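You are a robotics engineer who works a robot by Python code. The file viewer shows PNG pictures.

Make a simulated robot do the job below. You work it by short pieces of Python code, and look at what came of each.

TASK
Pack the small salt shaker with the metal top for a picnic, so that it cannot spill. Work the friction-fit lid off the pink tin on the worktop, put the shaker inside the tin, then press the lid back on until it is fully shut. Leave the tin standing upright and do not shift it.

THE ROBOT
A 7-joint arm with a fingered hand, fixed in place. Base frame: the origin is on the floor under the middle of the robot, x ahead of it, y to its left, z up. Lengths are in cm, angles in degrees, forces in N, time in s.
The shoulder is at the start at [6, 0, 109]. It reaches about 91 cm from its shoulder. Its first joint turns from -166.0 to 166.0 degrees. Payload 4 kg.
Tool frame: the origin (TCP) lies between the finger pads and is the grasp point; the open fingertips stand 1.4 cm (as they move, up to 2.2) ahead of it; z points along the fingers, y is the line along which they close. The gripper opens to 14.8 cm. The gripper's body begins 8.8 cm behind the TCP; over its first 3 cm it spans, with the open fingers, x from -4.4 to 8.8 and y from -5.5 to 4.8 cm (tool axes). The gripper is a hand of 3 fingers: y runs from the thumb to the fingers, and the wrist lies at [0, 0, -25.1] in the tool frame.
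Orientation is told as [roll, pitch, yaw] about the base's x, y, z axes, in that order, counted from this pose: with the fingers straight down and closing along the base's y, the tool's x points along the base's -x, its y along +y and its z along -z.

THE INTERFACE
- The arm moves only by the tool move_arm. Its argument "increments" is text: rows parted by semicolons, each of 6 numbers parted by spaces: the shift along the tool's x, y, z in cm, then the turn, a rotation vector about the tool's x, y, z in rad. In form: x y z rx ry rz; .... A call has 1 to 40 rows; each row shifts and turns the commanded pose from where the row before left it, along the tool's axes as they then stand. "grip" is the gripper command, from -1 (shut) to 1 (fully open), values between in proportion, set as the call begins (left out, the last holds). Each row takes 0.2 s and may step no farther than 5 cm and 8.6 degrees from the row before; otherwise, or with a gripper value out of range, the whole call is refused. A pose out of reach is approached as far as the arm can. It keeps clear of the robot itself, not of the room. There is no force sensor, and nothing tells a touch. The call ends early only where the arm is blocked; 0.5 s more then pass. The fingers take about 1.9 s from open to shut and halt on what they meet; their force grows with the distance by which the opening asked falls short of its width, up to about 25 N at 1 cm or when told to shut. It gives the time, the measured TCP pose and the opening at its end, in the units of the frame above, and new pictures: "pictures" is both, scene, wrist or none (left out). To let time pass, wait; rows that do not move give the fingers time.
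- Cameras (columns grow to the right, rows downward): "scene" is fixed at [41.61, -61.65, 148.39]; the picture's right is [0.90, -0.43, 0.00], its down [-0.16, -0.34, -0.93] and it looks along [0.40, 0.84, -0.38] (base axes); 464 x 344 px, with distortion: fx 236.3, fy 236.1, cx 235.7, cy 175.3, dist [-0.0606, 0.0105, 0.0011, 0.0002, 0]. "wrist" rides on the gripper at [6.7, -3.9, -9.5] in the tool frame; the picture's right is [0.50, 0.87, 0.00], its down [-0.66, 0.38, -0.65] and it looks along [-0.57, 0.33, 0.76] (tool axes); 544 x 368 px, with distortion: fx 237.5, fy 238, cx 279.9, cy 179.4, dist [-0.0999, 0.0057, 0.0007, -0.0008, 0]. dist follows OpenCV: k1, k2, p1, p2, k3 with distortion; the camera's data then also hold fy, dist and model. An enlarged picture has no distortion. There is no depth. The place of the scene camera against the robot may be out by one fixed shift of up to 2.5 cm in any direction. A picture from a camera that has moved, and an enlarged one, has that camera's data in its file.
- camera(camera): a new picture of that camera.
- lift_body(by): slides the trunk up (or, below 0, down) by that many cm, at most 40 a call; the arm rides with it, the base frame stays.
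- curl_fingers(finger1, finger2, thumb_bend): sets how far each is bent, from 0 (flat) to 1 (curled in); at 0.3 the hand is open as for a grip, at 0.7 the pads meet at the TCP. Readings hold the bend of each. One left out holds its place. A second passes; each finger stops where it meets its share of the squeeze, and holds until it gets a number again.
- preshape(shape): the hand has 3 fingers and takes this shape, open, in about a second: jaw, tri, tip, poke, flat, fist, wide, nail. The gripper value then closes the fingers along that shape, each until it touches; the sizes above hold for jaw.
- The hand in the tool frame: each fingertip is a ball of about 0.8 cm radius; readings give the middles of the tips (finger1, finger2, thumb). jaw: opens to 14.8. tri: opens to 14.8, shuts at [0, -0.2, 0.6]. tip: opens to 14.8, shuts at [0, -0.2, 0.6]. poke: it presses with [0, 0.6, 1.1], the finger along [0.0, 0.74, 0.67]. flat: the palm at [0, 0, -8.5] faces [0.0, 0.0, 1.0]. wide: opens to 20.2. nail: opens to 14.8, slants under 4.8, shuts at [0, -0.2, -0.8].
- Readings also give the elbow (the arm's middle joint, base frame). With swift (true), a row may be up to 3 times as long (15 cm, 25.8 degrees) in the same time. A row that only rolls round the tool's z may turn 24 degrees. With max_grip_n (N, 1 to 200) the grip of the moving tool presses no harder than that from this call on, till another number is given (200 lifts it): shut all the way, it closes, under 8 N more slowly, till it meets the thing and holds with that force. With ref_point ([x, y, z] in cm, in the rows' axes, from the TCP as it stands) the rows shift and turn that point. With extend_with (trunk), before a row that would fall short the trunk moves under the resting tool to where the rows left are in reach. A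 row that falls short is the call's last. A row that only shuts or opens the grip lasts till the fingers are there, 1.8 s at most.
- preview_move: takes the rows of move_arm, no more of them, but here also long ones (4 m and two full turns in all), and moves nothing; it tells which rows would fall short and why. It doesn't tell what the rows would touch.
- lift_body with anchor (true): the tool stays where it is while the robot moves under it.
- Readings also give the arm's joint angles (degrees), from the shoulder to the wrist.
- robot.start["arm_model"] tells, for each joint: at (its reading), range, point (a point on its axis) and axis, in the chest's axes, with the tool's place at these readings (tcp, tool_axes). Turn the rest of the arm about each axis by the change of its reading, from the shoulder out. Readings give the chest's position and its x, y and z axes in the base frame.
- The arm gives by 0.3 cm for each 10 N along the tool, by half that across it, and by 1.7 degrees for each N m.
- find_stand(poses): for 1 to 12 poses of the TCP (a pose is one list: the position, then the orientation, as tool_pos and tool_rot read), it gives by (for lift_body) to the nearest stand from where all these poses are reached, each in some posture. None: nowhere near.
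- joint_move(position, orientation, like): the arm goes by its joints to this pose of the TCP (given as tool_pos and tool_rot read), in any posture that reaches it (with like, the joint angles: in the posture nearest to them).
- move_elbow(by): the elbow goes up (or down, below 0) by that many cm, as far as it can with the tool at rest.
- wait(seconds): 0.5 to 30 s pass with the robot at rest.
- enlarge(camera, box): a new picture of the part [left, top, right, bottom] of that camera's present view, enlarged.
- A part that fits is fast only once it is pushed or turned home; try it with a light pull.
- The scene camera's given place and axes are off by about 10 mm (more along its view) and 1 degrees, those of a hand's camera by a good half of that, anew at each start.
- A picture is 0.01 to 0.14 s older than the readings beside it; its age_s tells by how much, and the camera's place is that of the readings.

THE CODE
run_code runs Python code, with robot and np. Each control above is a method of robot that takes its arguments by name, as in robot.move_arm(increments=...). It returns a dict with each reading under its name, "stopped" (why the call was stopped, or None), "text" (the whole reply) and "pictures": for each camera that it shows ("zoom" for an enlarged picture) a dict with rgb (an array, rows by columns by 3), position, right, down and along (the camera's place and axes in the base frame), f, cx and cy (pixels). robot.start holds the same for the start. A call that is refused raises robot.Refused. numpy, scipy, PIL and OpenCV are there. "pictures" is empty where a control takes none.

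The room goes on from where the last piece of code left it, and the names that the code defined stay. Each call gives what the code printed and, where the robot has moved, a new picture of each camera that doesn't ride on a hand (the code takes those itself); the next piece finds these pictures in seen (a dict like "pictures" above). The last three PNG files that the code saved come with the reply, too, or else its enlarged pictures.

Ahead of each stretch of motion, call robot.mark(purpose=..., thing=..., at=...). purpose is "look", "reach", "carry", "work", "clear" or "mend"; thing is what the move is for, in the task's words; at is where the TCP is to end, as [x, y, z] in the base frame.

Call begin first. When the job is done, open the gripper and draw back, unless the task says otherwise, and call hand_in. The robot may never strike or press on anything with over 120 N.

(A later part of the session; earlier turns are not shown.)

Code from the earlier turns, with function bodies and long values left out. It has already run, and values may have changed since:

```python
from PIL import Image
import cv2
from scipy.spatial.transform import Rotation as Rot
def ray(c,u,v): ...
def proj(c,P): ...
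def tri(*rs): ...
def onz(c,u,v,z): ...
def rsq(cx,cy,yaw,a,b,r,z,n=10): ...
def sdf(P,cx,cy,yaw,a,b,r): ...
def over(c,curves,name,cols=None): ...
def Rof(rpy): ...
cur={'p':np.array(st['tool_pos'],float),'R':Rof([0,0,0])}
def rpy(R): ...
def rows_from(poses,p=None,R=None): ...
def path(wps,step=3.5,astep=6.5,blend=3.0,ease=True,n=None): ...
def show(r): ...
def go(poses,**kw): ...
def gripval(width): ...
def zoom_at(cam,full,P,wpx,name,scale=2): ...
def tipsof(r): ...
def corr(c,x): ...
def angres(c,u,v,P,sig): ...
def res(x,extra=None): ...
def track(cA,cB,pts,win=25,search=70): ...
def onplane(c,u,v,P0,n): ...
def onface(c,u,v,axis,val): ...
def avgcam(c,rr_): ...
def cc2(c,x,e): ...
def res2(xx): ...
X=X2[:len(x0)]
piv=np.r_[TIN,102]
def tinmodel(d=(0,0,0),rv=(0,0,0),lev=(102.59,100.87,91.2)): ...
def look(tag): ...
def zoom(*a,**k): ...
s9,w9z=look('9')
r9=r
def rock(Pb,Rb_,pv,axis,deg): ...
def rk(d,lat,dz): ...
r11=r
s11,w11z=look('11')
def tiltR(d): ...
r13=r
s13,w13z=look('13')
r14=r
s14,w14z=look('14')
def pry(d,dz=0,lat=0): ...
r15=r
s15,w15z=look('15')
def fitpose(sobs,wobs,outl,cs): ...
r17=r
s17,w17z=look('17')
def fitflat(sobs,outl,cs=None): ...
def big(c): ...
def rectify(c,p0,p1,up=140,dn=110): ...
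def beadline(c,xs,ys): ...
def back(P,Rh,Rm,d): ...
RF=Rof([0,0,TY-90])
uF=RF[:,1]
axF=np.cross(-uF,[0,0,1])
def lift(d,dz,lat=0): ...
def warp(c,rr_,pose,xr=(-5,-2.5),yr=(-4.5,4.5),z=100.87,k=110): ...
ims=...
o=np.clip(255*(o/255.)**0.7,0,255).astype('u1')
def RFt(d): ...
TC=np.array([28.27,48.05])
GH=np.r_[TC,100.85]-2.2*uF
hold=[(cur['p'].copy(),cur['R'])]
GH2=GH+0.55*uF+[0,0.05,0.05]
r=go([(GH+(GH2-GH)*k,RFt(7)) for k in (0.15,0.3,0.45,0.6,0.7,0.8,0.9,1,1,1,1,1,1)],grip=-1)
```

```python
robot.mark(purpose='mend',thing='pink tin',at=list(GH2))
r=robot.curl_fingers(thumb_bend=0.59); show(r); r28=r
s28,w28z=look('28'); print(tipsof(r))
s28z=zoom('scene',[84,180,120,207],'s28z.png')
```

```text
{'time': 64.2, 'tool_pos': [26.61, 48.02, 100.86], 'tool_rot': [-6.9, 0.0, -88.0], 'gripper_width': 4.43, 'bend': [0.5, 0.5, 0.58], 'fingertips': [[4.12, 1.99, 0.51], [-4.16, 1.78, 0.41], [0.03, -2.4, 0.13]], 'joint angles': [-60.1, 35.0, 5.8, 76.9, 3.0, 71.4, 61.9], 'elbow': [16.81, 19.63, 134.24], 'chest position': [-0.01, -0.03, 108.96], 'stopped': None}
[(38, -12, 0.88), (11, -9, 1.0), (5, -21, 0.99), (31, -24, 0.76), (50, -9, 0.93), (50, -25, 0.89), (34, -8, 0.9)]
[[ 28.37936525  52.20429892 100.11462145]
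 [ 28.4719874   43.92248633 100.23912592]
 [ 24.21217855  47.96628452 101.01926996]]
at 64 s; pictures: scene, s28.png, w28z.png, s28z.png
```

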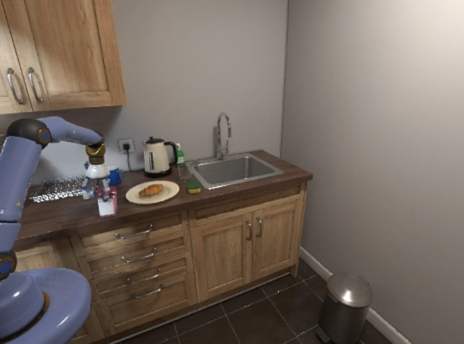

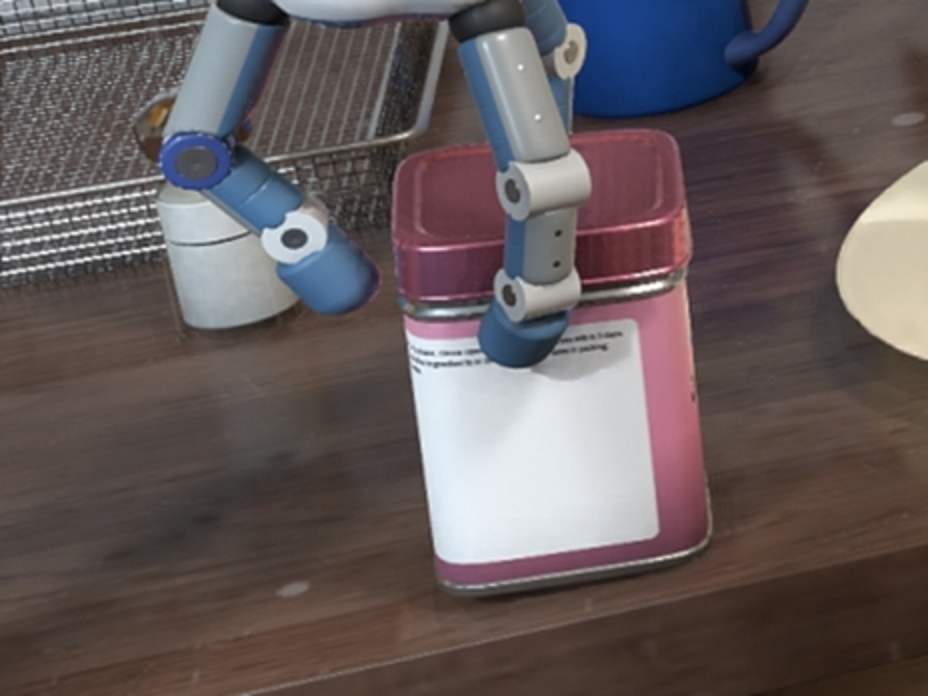

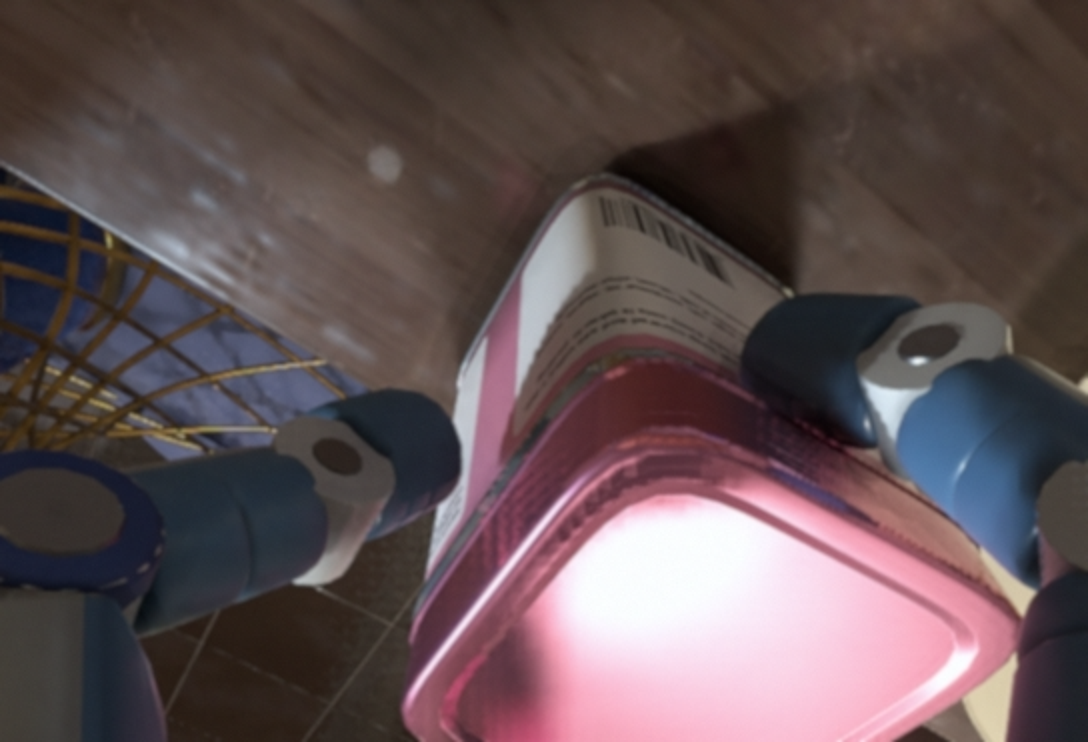

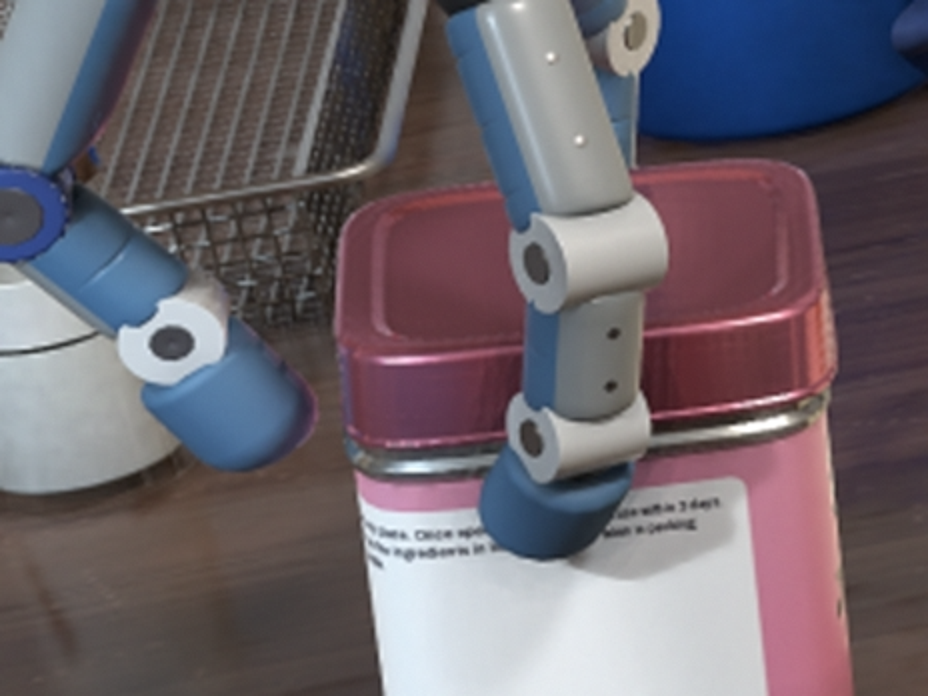

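```python
GK=GH2-1.15*uF+[0,0,-0.85]
robot.mark(purpose='mend',thing='pink tin',at=list(GK))
r=go([(GH2-a*uF+[0,0,-b],RFt(7)) for a,b in [(0.15,0.2),(0.45,0.4),(0.8,0.6),(1.05,0.76),(1.15,0.85)]]); r29=r
s29,w29z=look('29'); print(tipsof(r))
s29z=zoom('scene',[84,180,120,207],'s29z.png')
print(proj(corr(s29z,X),tipsof(r)))
```

```text
{'time': 65.4, 'tool_pos': [25.71, 48.16, 100.53], 'tool_rot': [-6.4, 0.0, -88.1], 'gripper_width': 4.44, 'bend': [0.5, 0.51, 0.58], 'fingertips': [[4.12, 1.99, 0.51], [-4.05, 1.77, 0.39], [-0.03, -2.3, 0.3]], 'joint angles': [-61.1, 34.6, 5.9, 78.6, 2.7, 69.9, 63.1], 'elbow': [16.09, 19.36, 134.49], 'chest position': [0.0, -0.07, 108.97], 'stopped': None}
cmd [ 25.47  48.   100.05] [ -7.   0. -88.] err [0.24 0.16 0.48]
[(8, -3, 0.91), (7, -4, 1.0), (6, -1, 1.0), (6, -1, 0.95), (9, -4, 0.98), (9, -2, 0.97), (5, -3, 0.98)]
[[ 27.49309367  52.34141767  99.80135519]
 [ 27.55883165  44.16910421  99.9451305 ]
 [ 23.39316277  48.05312609 100.48824817]]
[[497.68081155 342.23842991]
 [478.32984174 524.50289698]
 [213.69074119 452.68423911]]
at 65 s; pictures: scene, s29.png, w29z.png, s29z.png
```

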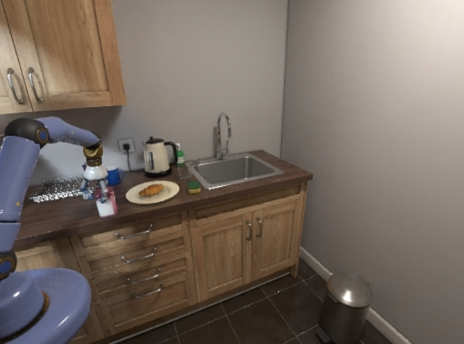

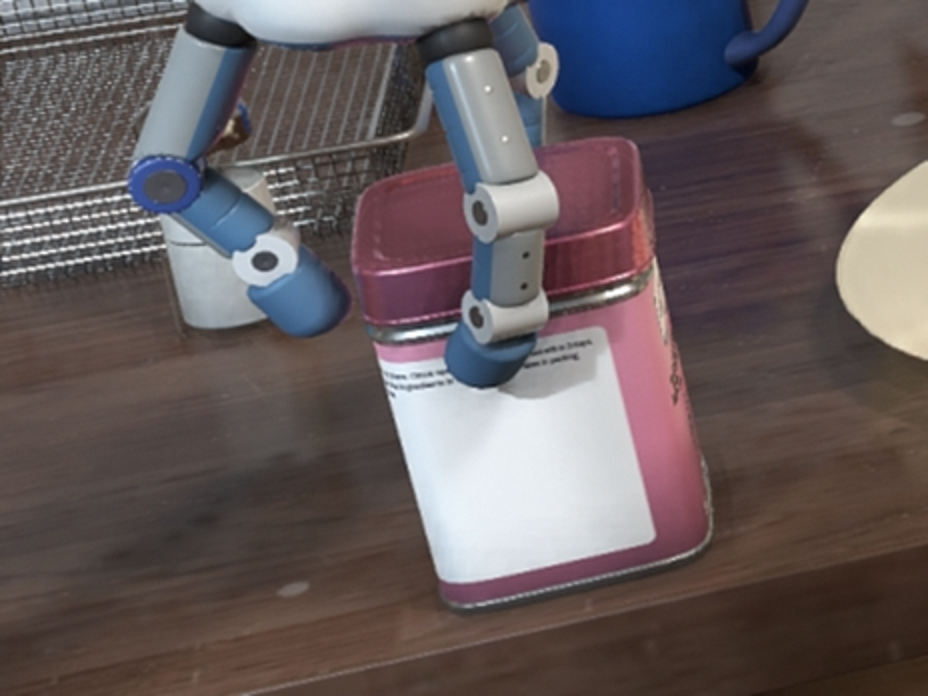

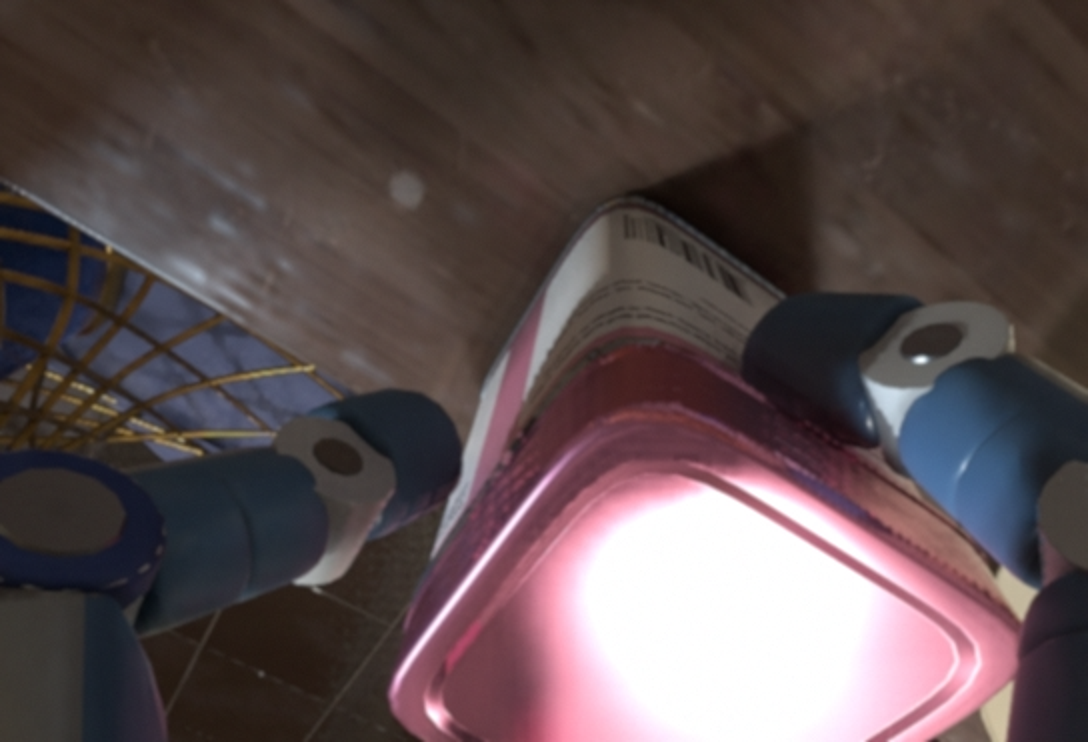

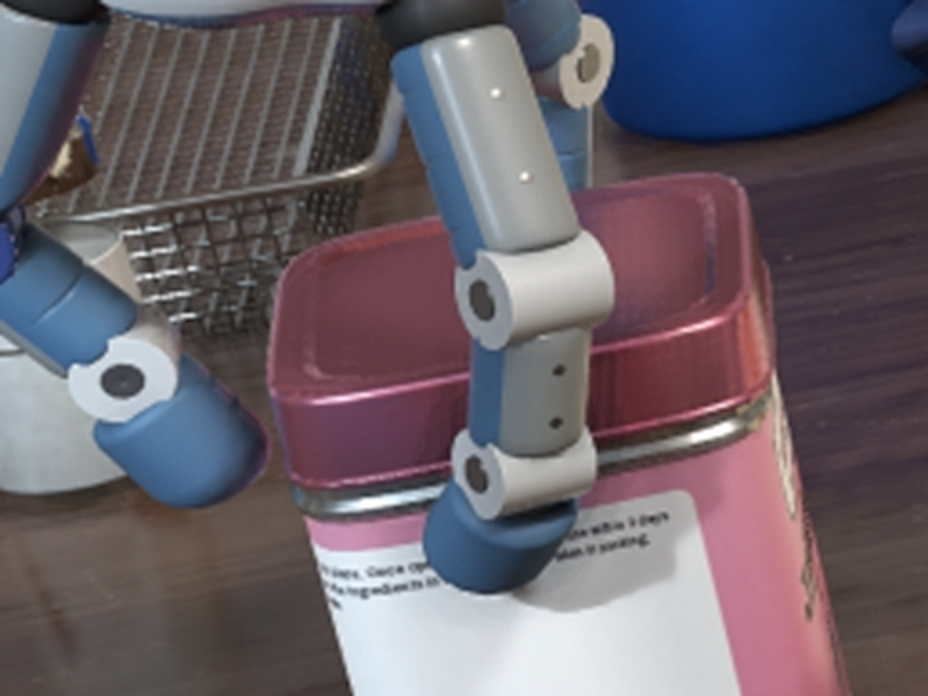

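```python
robot.mark(purpose='reach',thing='lid of the pink tin',at=list(GK))
r=robot.curl_fingers(thumb_bend=0.662); show(r); r30=r
s30,w30z=look('30'); print(tipsof(r))
s30z=zoom('scene',[84,180,120,207],'s30z.png')
```

```text
{'time': 66.3, 'tool_pos': [25.76, 48.16, 100.4], 'tool_rot': [-6.4, 0.0, -88.0], 'gripper_width': 3.97, 'bend': [0.5, 0.51, 0.67], 'fingertips': [[4.14, 2.11, 0.48], [-4.07, 1.78, 0.5], [0.05, -1.58, 0.67]], 'joint angles': [-61.1, 34.6, 5.9, 78.6, 2.6, 69.9, 63.2], 'elbow': [16.35, 19.78, 134.86], 'chest position': [-0.02, -0.08, 108.96], 'stopped': None}
[(8, -3, 0.91), (7, -4, 1.0), (6, -1, 1.0), (6, -1, 0.96), (9, -4, 0.98), (9, -2, 0.97), (5, -3, 0.98)]
[[27.65761655 52.36878974 99.68779195]
 [27.61416976 44.15226819 99.70470134]
 [24.11441952 48.15256554 99.91029641]]
at 66 s; pictures: scene, s30.png, w30z.png, s30z.png
```

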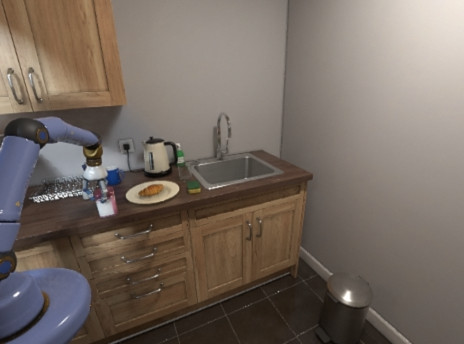

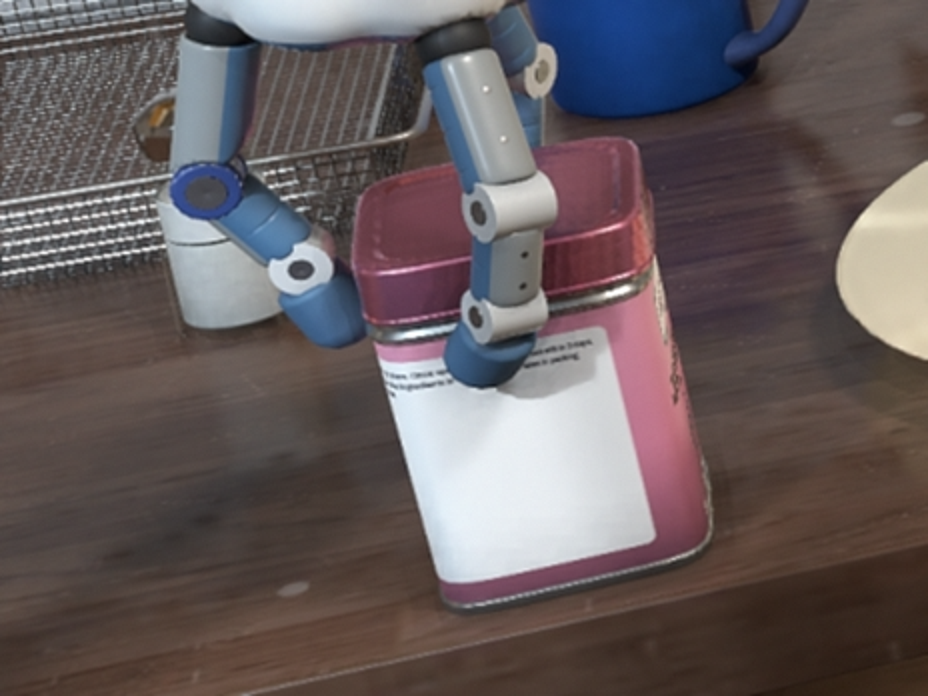

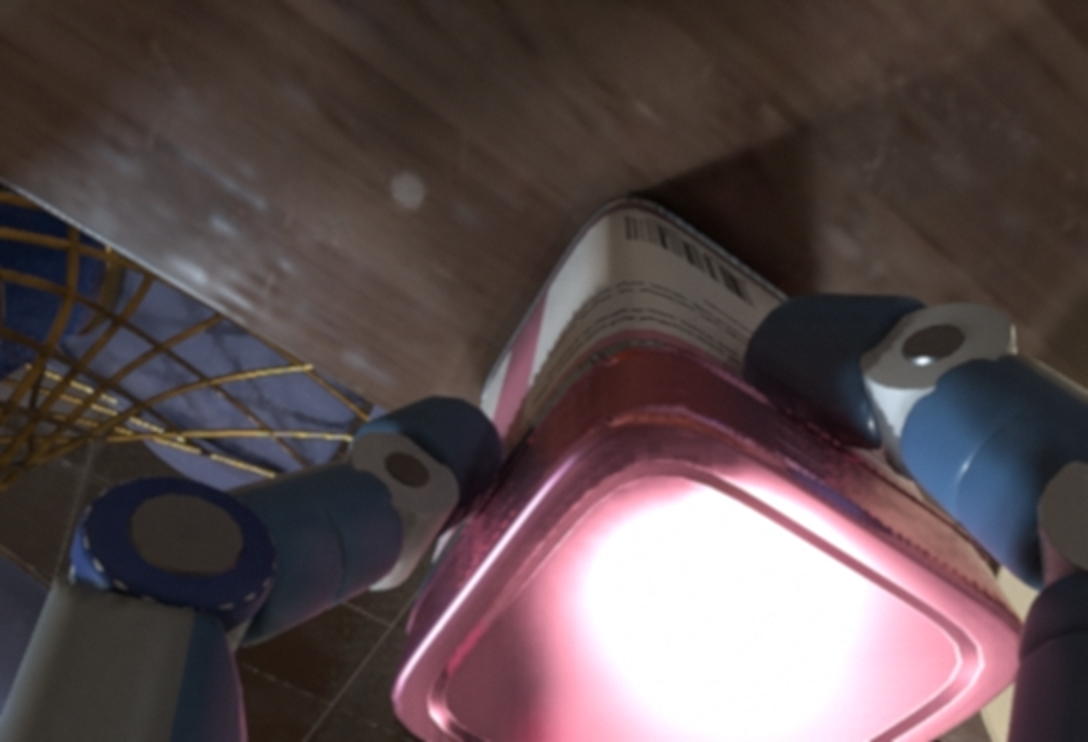

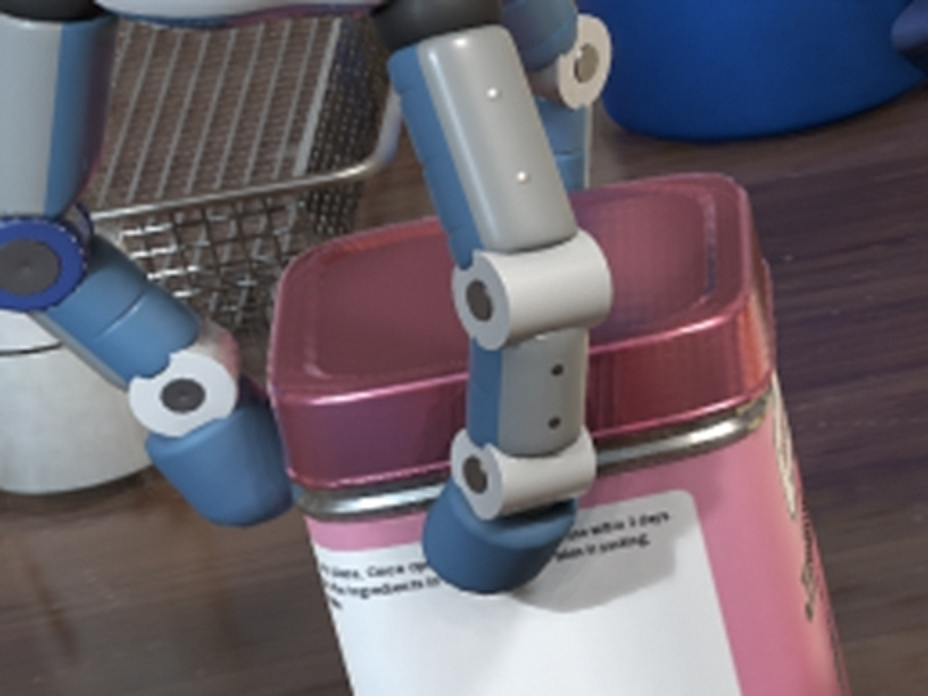

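```python
RK=RFt(7); pvK=GK+RK@np.array([0,1.95,0.5]); print(pvK)
def lift(d,dz=0,lat=0):
    p,Rm=rock(GK,RK,pvK,axF,d); return p+[0,0,dz]+lat*uF,Rm
robot.mark(purpose='work',thing='lid of the pink tin',at=list(lift(15,0.05)[0]))
r=go([lift(d,0.05) for d in (1.5,4,6.5,9,11.5,13.5,15)]); r31=r
s31,w31z=look('31'); print(tipsof(r))
s31z=zoom('scene',[84,180,120,207],'s31z.png')
```

```text
[27.3450941  48.06770157 99.3160817 ]
{'time': 68.2, 'tool_pos': [25.79, 48.06, 100.98], 'tool_rot': [-21.5, 0.2, -87.9], 'gripper_width': 4.13, 'bend': [0.49, 0.5, 0.66], 'fingertips': [[4.09, 2.07, 0.51], [-4.06, 1.83, 0.38], [-0.02, -1.66, 0.72]], 'joint angles': [-53.3, 41.2, 9.9, 69.4, 12.0, 81.1, 56.3], 'elbow': [20.46, 20.45, 131.88], 'chest position': [-0.03, -0.06, 108.96], 'stopped': None}
cmd [ 25.73  48.01 100.56] [-22.   0. -88.] err [0.06 0.05 0.42]
[(9, -4, 0.93), (4, -4, 1.0), (1, -4, 1.0), (7, -5, 0.96), (14, -5, 0.9), (13, -7, 0.97), (8, -4, 0.97)]
[[ 27.37785119  52.2152551   99.76111378]
 [ 27.50098524  44.0636129   99.94157827]
 [ 23.98356547  47.97396258 100.91842195]]
at 68 s; pictures: scene, s31.png, w31z.png, s31z.png
```

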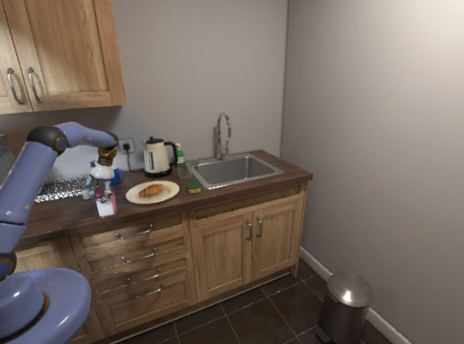

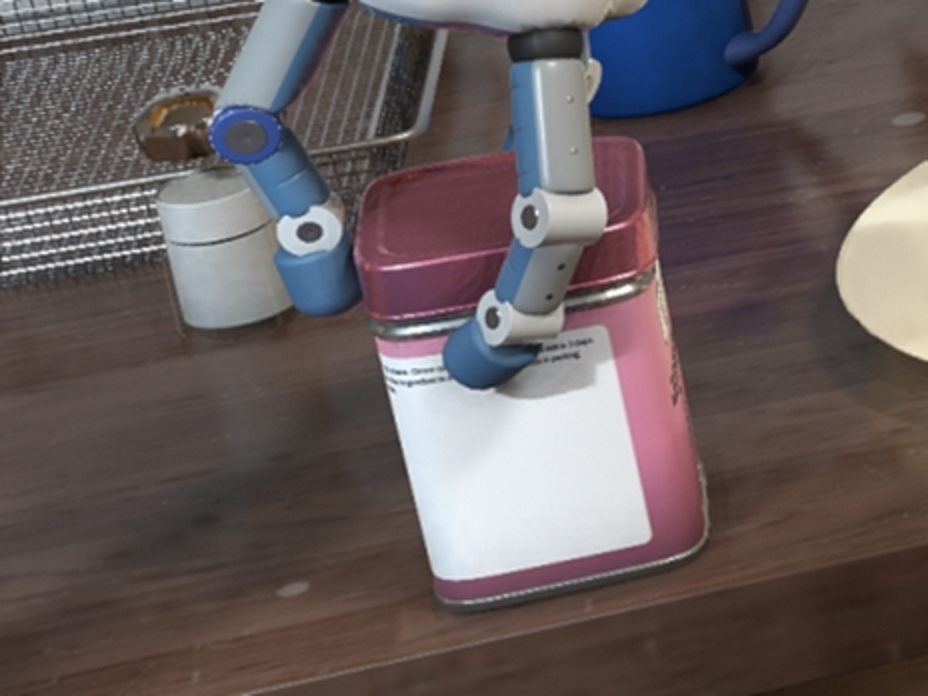

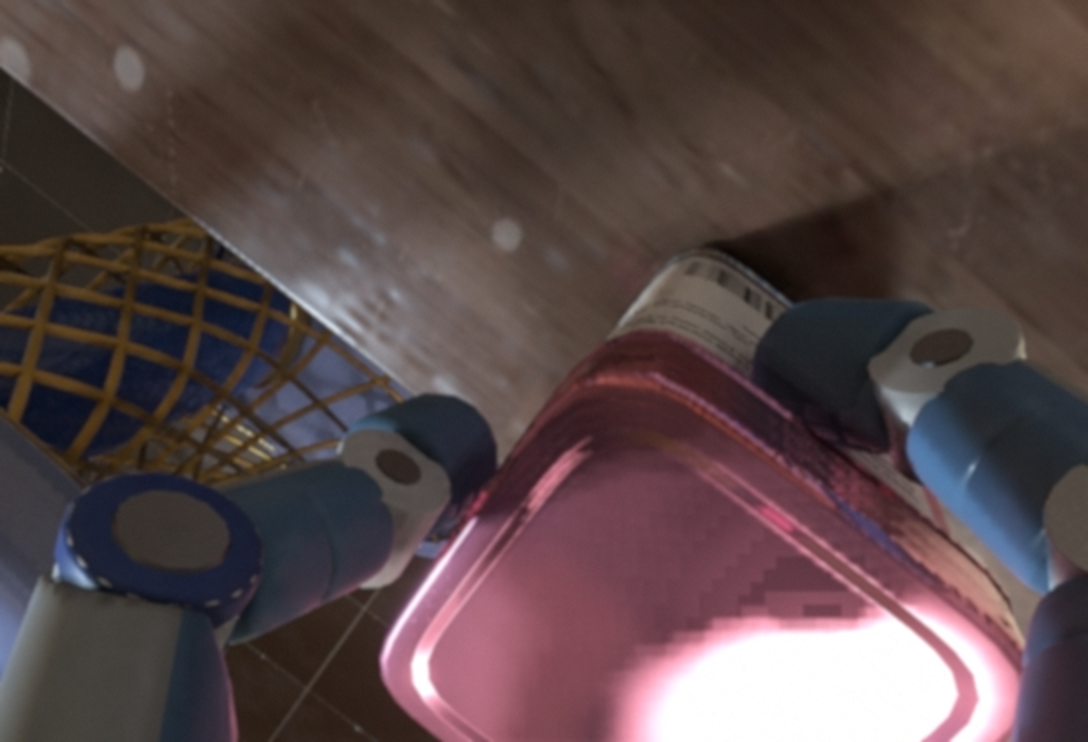

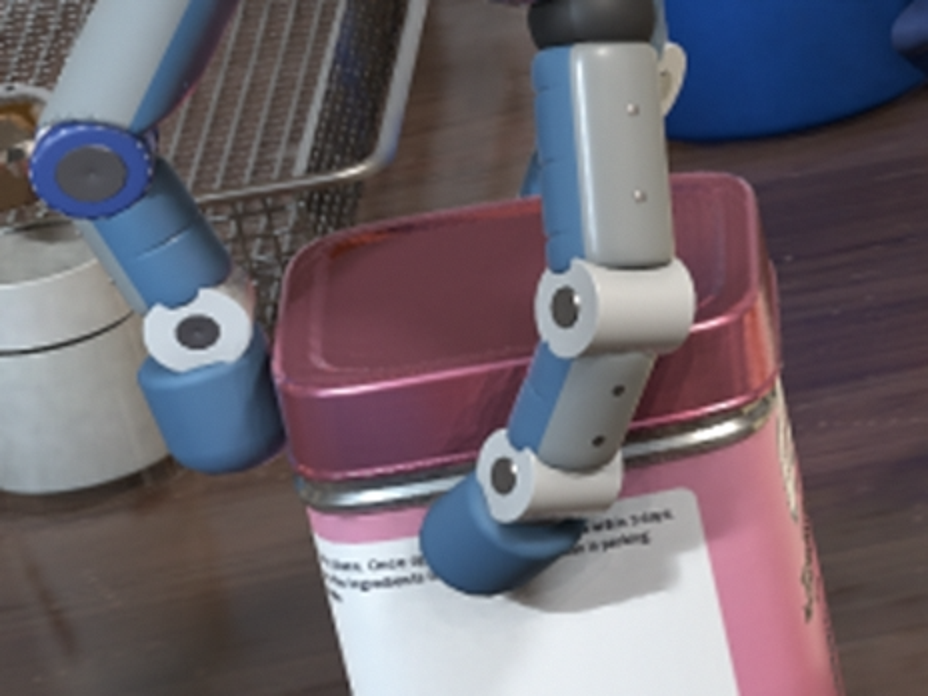

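```python
robot.mark(purpose='work',thing='lid of the pink tin',at=list(lift(23,0.05)[0]))
r=robot.curl_fingers(thumb_bend=0.68); show(r)
r=go([lift(d,0.05) for d in (16.2,18,20,21.8,23)]); r32=r
s32,w32z=look('32'); print(tipsof(r))
s32z=zoom('scene',[84,180,120,207],'s32z.png')
```

```text
{'time': 69.5, 'tool_pos': [25.81, 48.2, 100.91], 'tool_rot': [-21.9, 0.0, -87.9], 'gripper_width': 4.25, 'bend': [0.49, 0.5, 0.65], 'fingertips': [[4.2, 2.14, 0.55], [-4.12, 2.0, 0.41], [-0.02, -1.77, 0.64]], 'joint angles': [-53.3, 41.3, 10.0, 69.4, 12.2, 81.3, 56.3], 'elbow': [20.21, 20.18, 131.89], 'chest position': [-0.03, -0.05, 108.95], 'stopped': None}
{'time': 70.8, 'tool_pos': [26.02, 48.09, 101.23], 'tool_rot': [-29.2, 0.4, -88.0], 'gripper_width': 4.09, 'bend': [0.49, 0.5, 0.69], 'fingertips': [[4.1, 2.47, 0.47], [-4.1, 2.13, 0.44], [-0.06, -1.39, 0.85]], 'joint angles': [-50.1, 45.4, 11.8, 64.2, 16.1, 87.2, 54.3], 'elbow': [22.54, 20.98, 129.77], 'chest position': [-0.02, -0.08, 108.96], 'stopped': None}
cmd [ 25.91  48.02 100.77] [-30.   0. -88.] err [0.11 0.07 0.46]
[(21, -8, 0.92), (9, -6, 1.0), (5, -10, 1.0), (18, -13, 0.93), (30, 57, 0.74), (29, -18, 0.97), (21, -8, 0.81)]
[[ 27.80217172  52.26591758  99.6433758 ]
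 [ 27.80640158  44.05992533  99.77818473]
 [ 24.39502772  47.97366569 101.16572384]]
at 71 s; pictures: scene, s32.png, w32z.png, s32z.png
```

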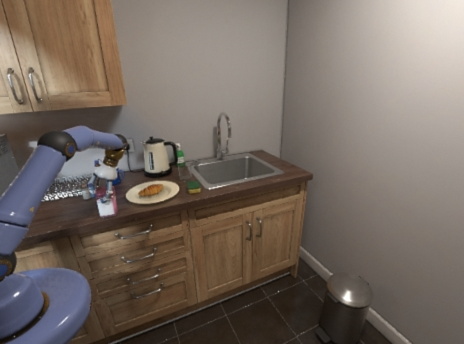

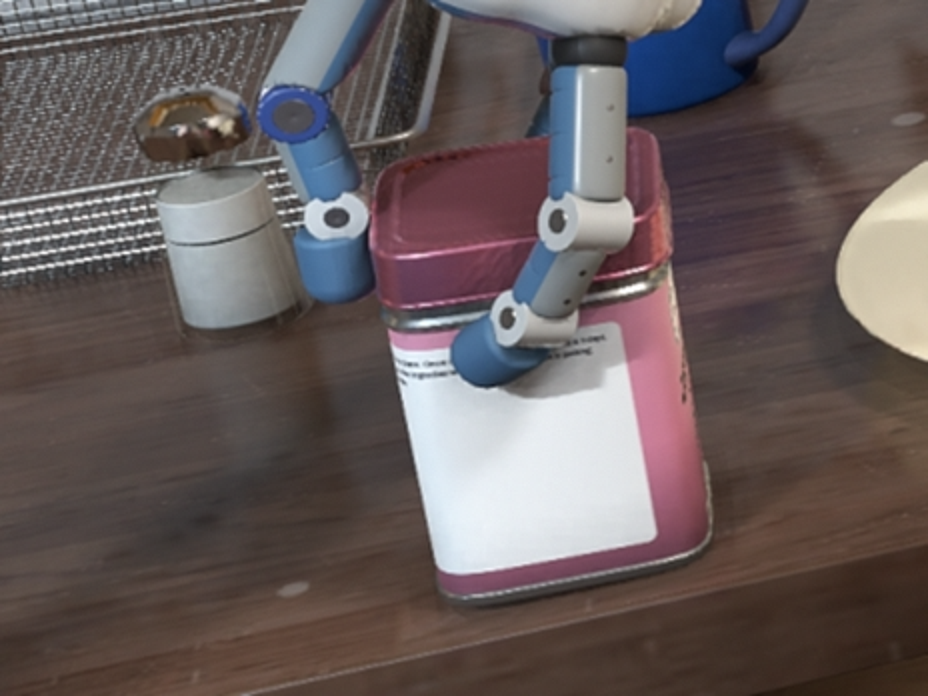

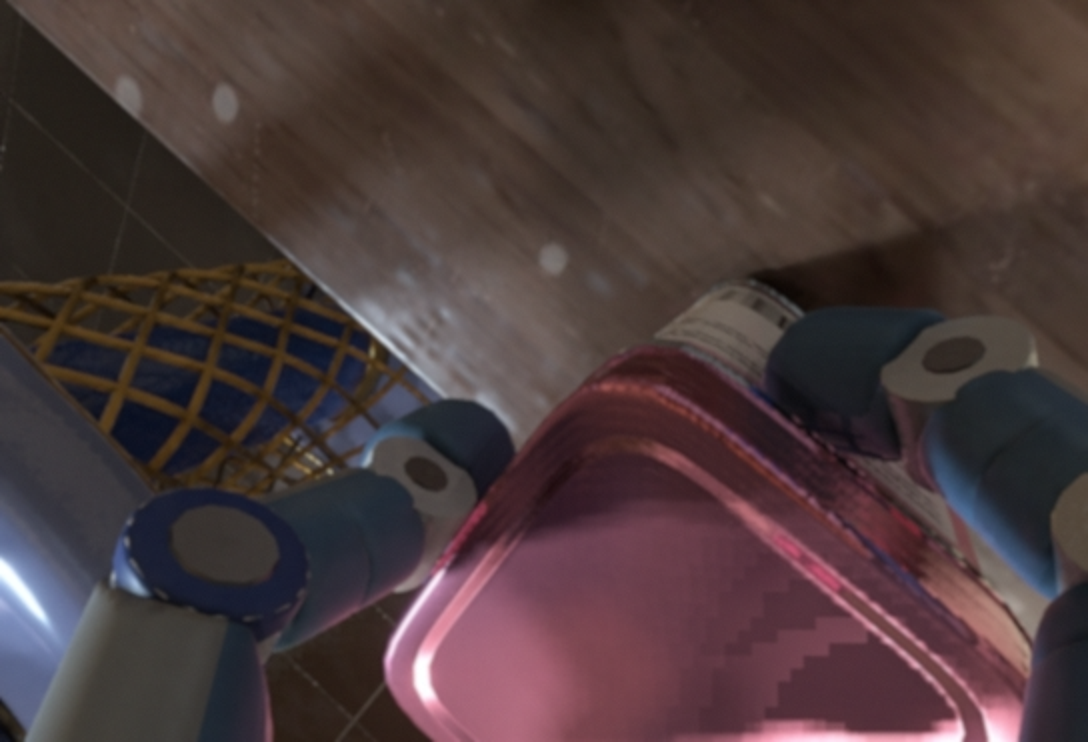

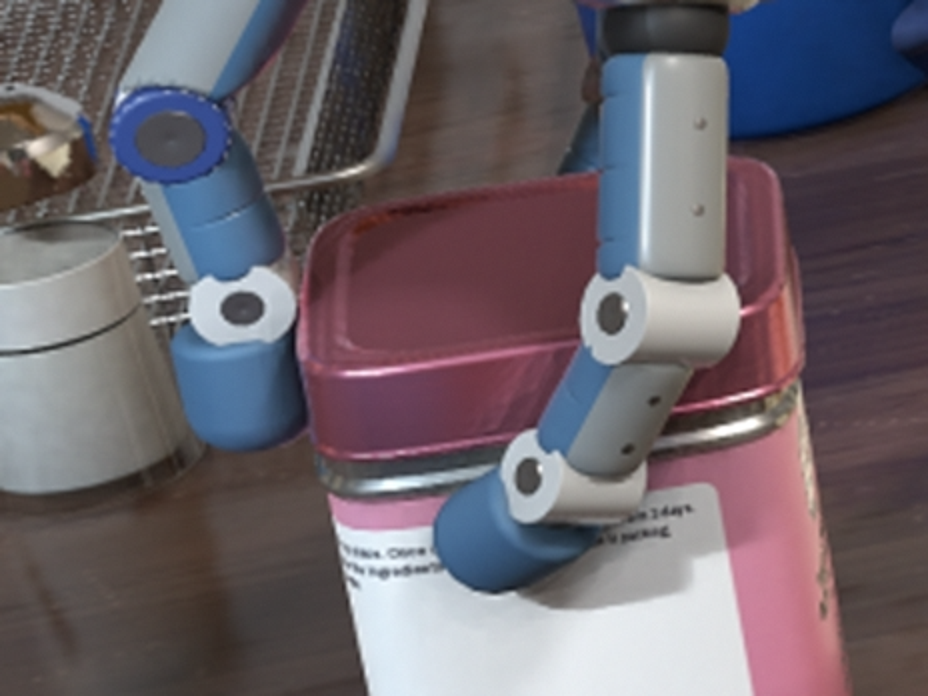

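```python
def seam(c,xs,ys):
    k=beadline(c,xs,ys); return rectify(c,(xs[0],np.polyval(k,xs[0])),(xs[1],np.polyval(k,xs[1])),up=150,dn=80)
def bl2(c,p0,p1): return rectify(c,p0,p1,up=150,dn=80)
ims=[bl2(s29z,(340,505),(720,432)),bl2(s31z,(345,498),(725,431)),bl2(s32z,(365,484),(745,426))]
Image.fromarray(np.vstack(ims)).resize((960,1380),Image.BICUBIC).save('o1.png')
for im in ims:
    o=[]
    for u in (60,100,390):
        pr=im[:,u-10:u+10].astype(float).mean(1); R_=pr[:,0]; g=pr[:,1]
        top=20+np.argmax(R_[20:70]); bot=105+np.argmax((R_-g)[105:140]); bd=140+np.argmax(g[140:160]); o.append((int(bd-top),int(bd-bot)))
    print(o)
```

```text
[(108, 26), (109, 25), (106, 24)]
[(108, 26), (109, 26), (131, 25)]
[(115, 34), (115, 32), (130, 29)]
at 71 s; pictures: o1.png
```

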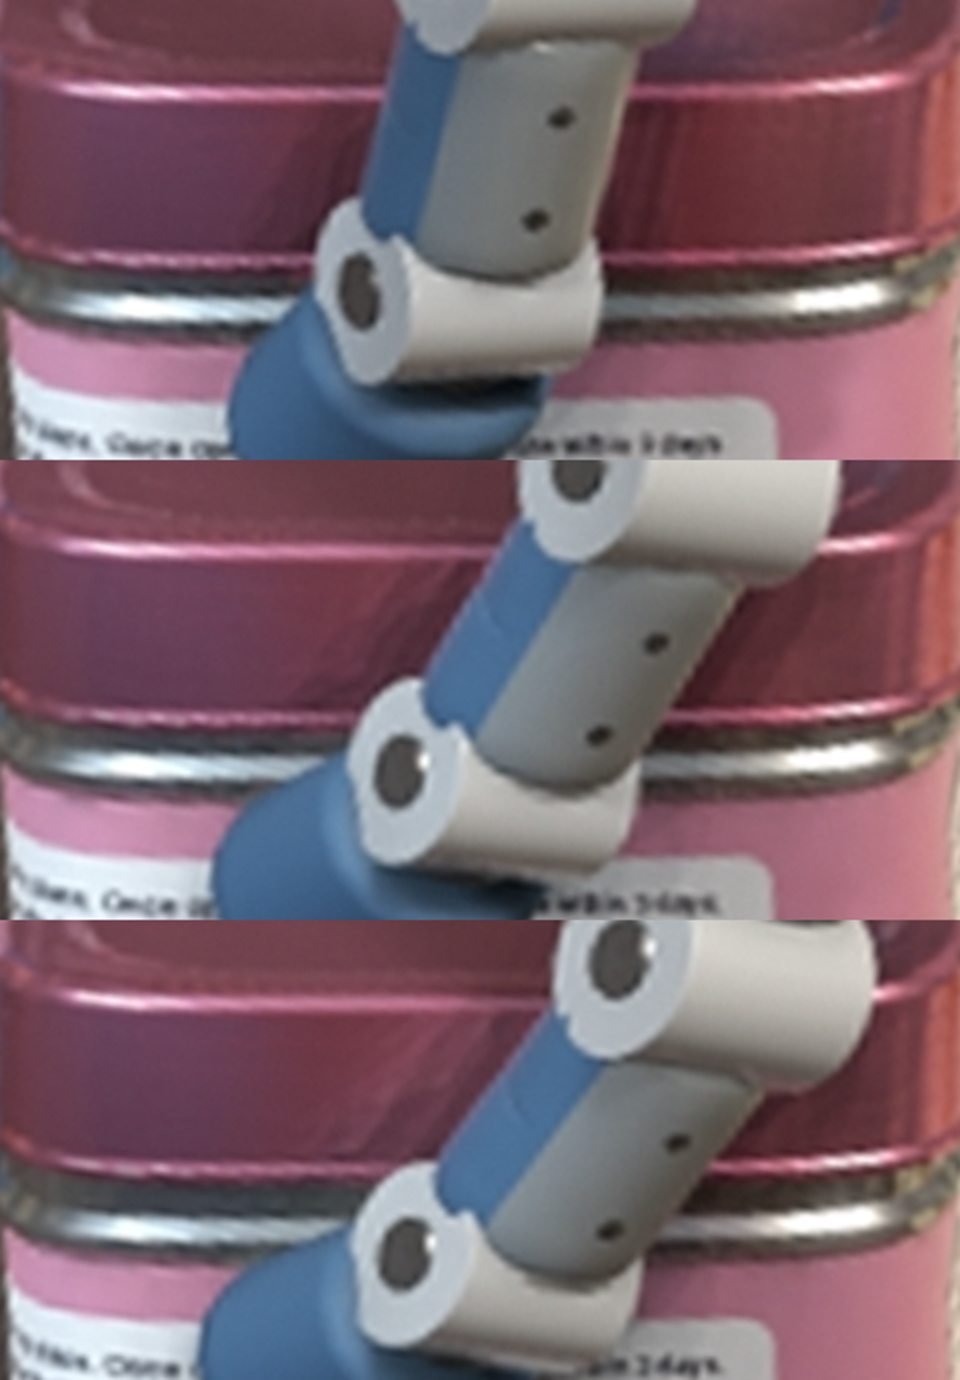

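```python
robot.mark(purpose='work',thing='lid of the pink tin',at=list(lift(30,0,-0.4)[0]))
r=go([lift(d,dz,la) for d,dz,la in ((24,0.03,-0.12),(25.7,0.0,-0.25),(27.5,-0.02,-0.35),(29,-0.03,-0.42),(30,-0.03,-0.45))]); r33=r
s33,w33z=look('33'); print(tipsof(r))
s33z=zoom('scene',[84,180,120,207],'s33z.png')
```

```text
{'time': 72.2, 'tool_pos': [25.79, 47.99, 101.04], 'tool_rot': [-35.8, 0.3, -87.9], 'gripper_width': 3.99, 'bend': [0.49, 0.5, 0.69], 'fingertips': [[4.24, 2.44, 0.51], [-4.1, 2.13, 0.44], [-0.02, -1.29, 0.86]], 'joint angles': [-48.0, 49.3, 13.3, 60.0, 19.3, 92.2, 53.6], 'elbow': [23.83, 21.36, 128.35], 'chest position': [-0.02, -0.07, 108.96], 'stopped': None}
cmd [ 25.64  48.01 100.86] [-37.   0. -88.] err [ 0.15 -0.02  0.18]
[(22, -8, 0.89), (8, -6, 1.0), (4, -11, 1.0), (18, -14, 0.91), (30, 57, 0.75), (28, -22, 0.95), (19, -7, 0.75)]
[[ 27.31381815  52.29831281  99.22128645]
 [ 27.40912679  43.95506948  99.41572659]
 [ 24.24244843  47.91294162 101.09697501]]
at 72 s; pictures: scene, s33.png, w33z.png, s33z.png
```

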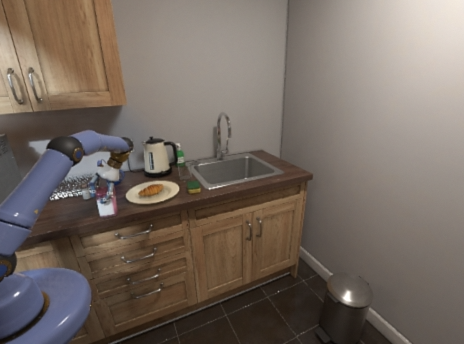

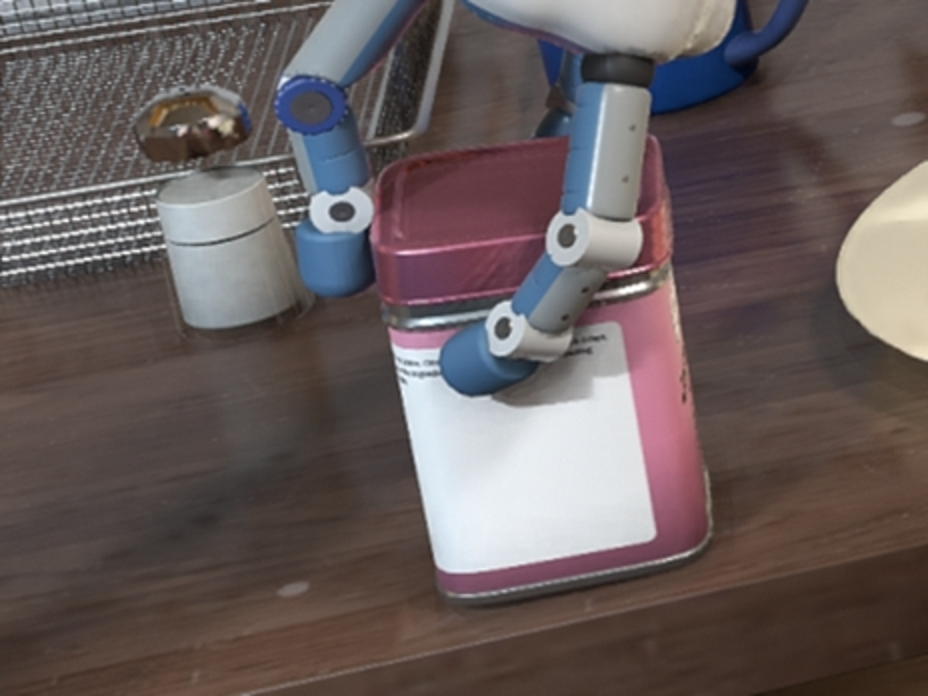

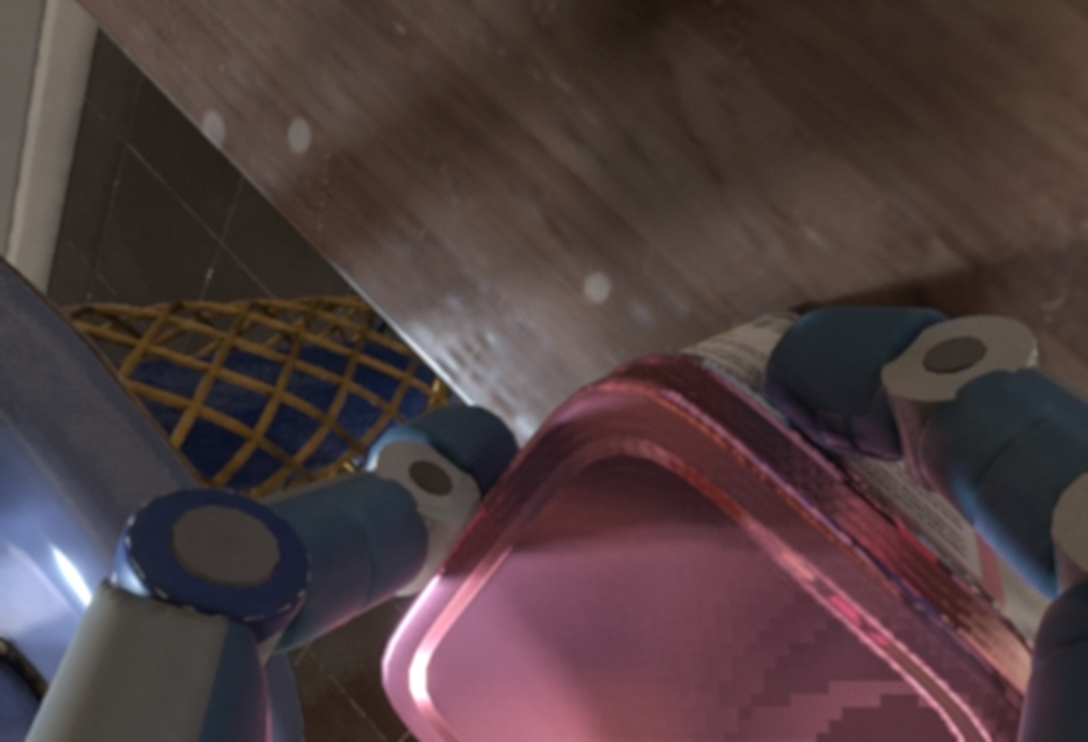

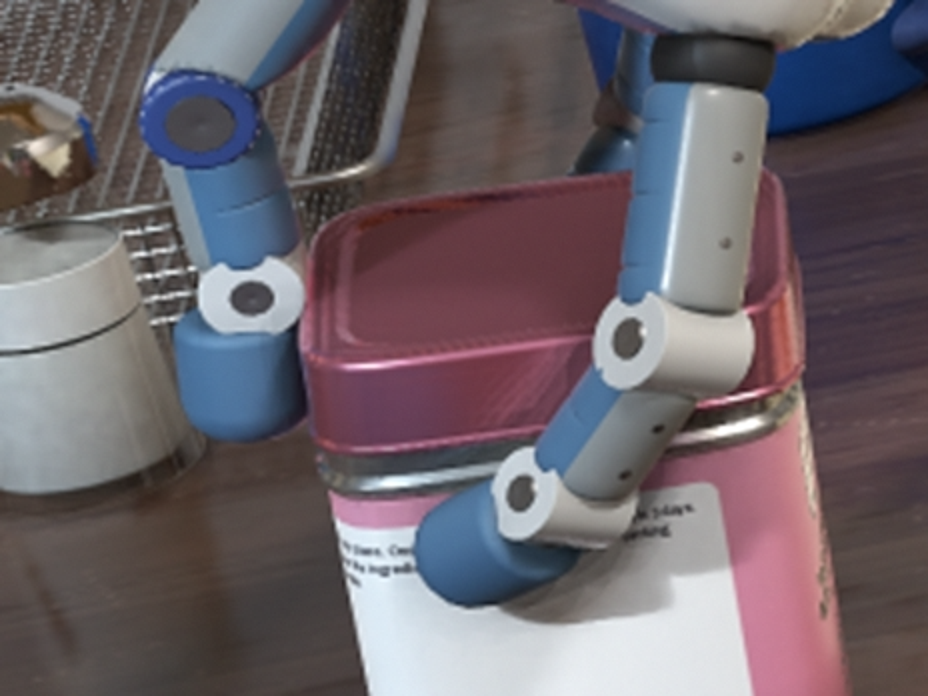

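```python
robot.mark(purpose='work',thing='lid of the pink tin',at=list(cur['p']))
r=robot.curl_fingers(thumb_bend=0.6); show(r); r34=r
s34,w34z=look('34'); print(tipsof(r))
s34z=zoom('scene',[84,180,120,207],'s34z.png')
```

```text
{'time': 73.1, 'tool_pos': [25.69, 48.02, 101.03], 'tool_rot': [-36.8, 0.2, -87.9], 'gripper_width': 5.3, 'bend': [0.49, 0.5, 0.55], 'fingertips': [[4.1, 2.07, 0.54], [-4.16, 1.86, 0.47], [0.11, -3.26, 0.58]], 'joint angles': [-47.7, 49.9, 13.6, 59.8, 19.7, 92.6, 53.4], 'elbow': [24.48, 21.37, 127.68], 'chest position': [-0.01, -0.04, 108.96], 'stopped': None}
[(21, 54, 0.78), (7, -3, 1.0), (5, -1, 1.0), (6, 0, 0.94), (15, 60, 0.79), (5, -4, 0.98), (7, -3, 0.71)]
[[ 26.87269304  52.17193942  99.37194807]
 [ 27.04925433  43.9122776   99.52496033]
 [ 22.73032813  48.01634806 102.51876764]]
at 73 s; pictures: scene, s34.png, w34z.png, s34z.png
```

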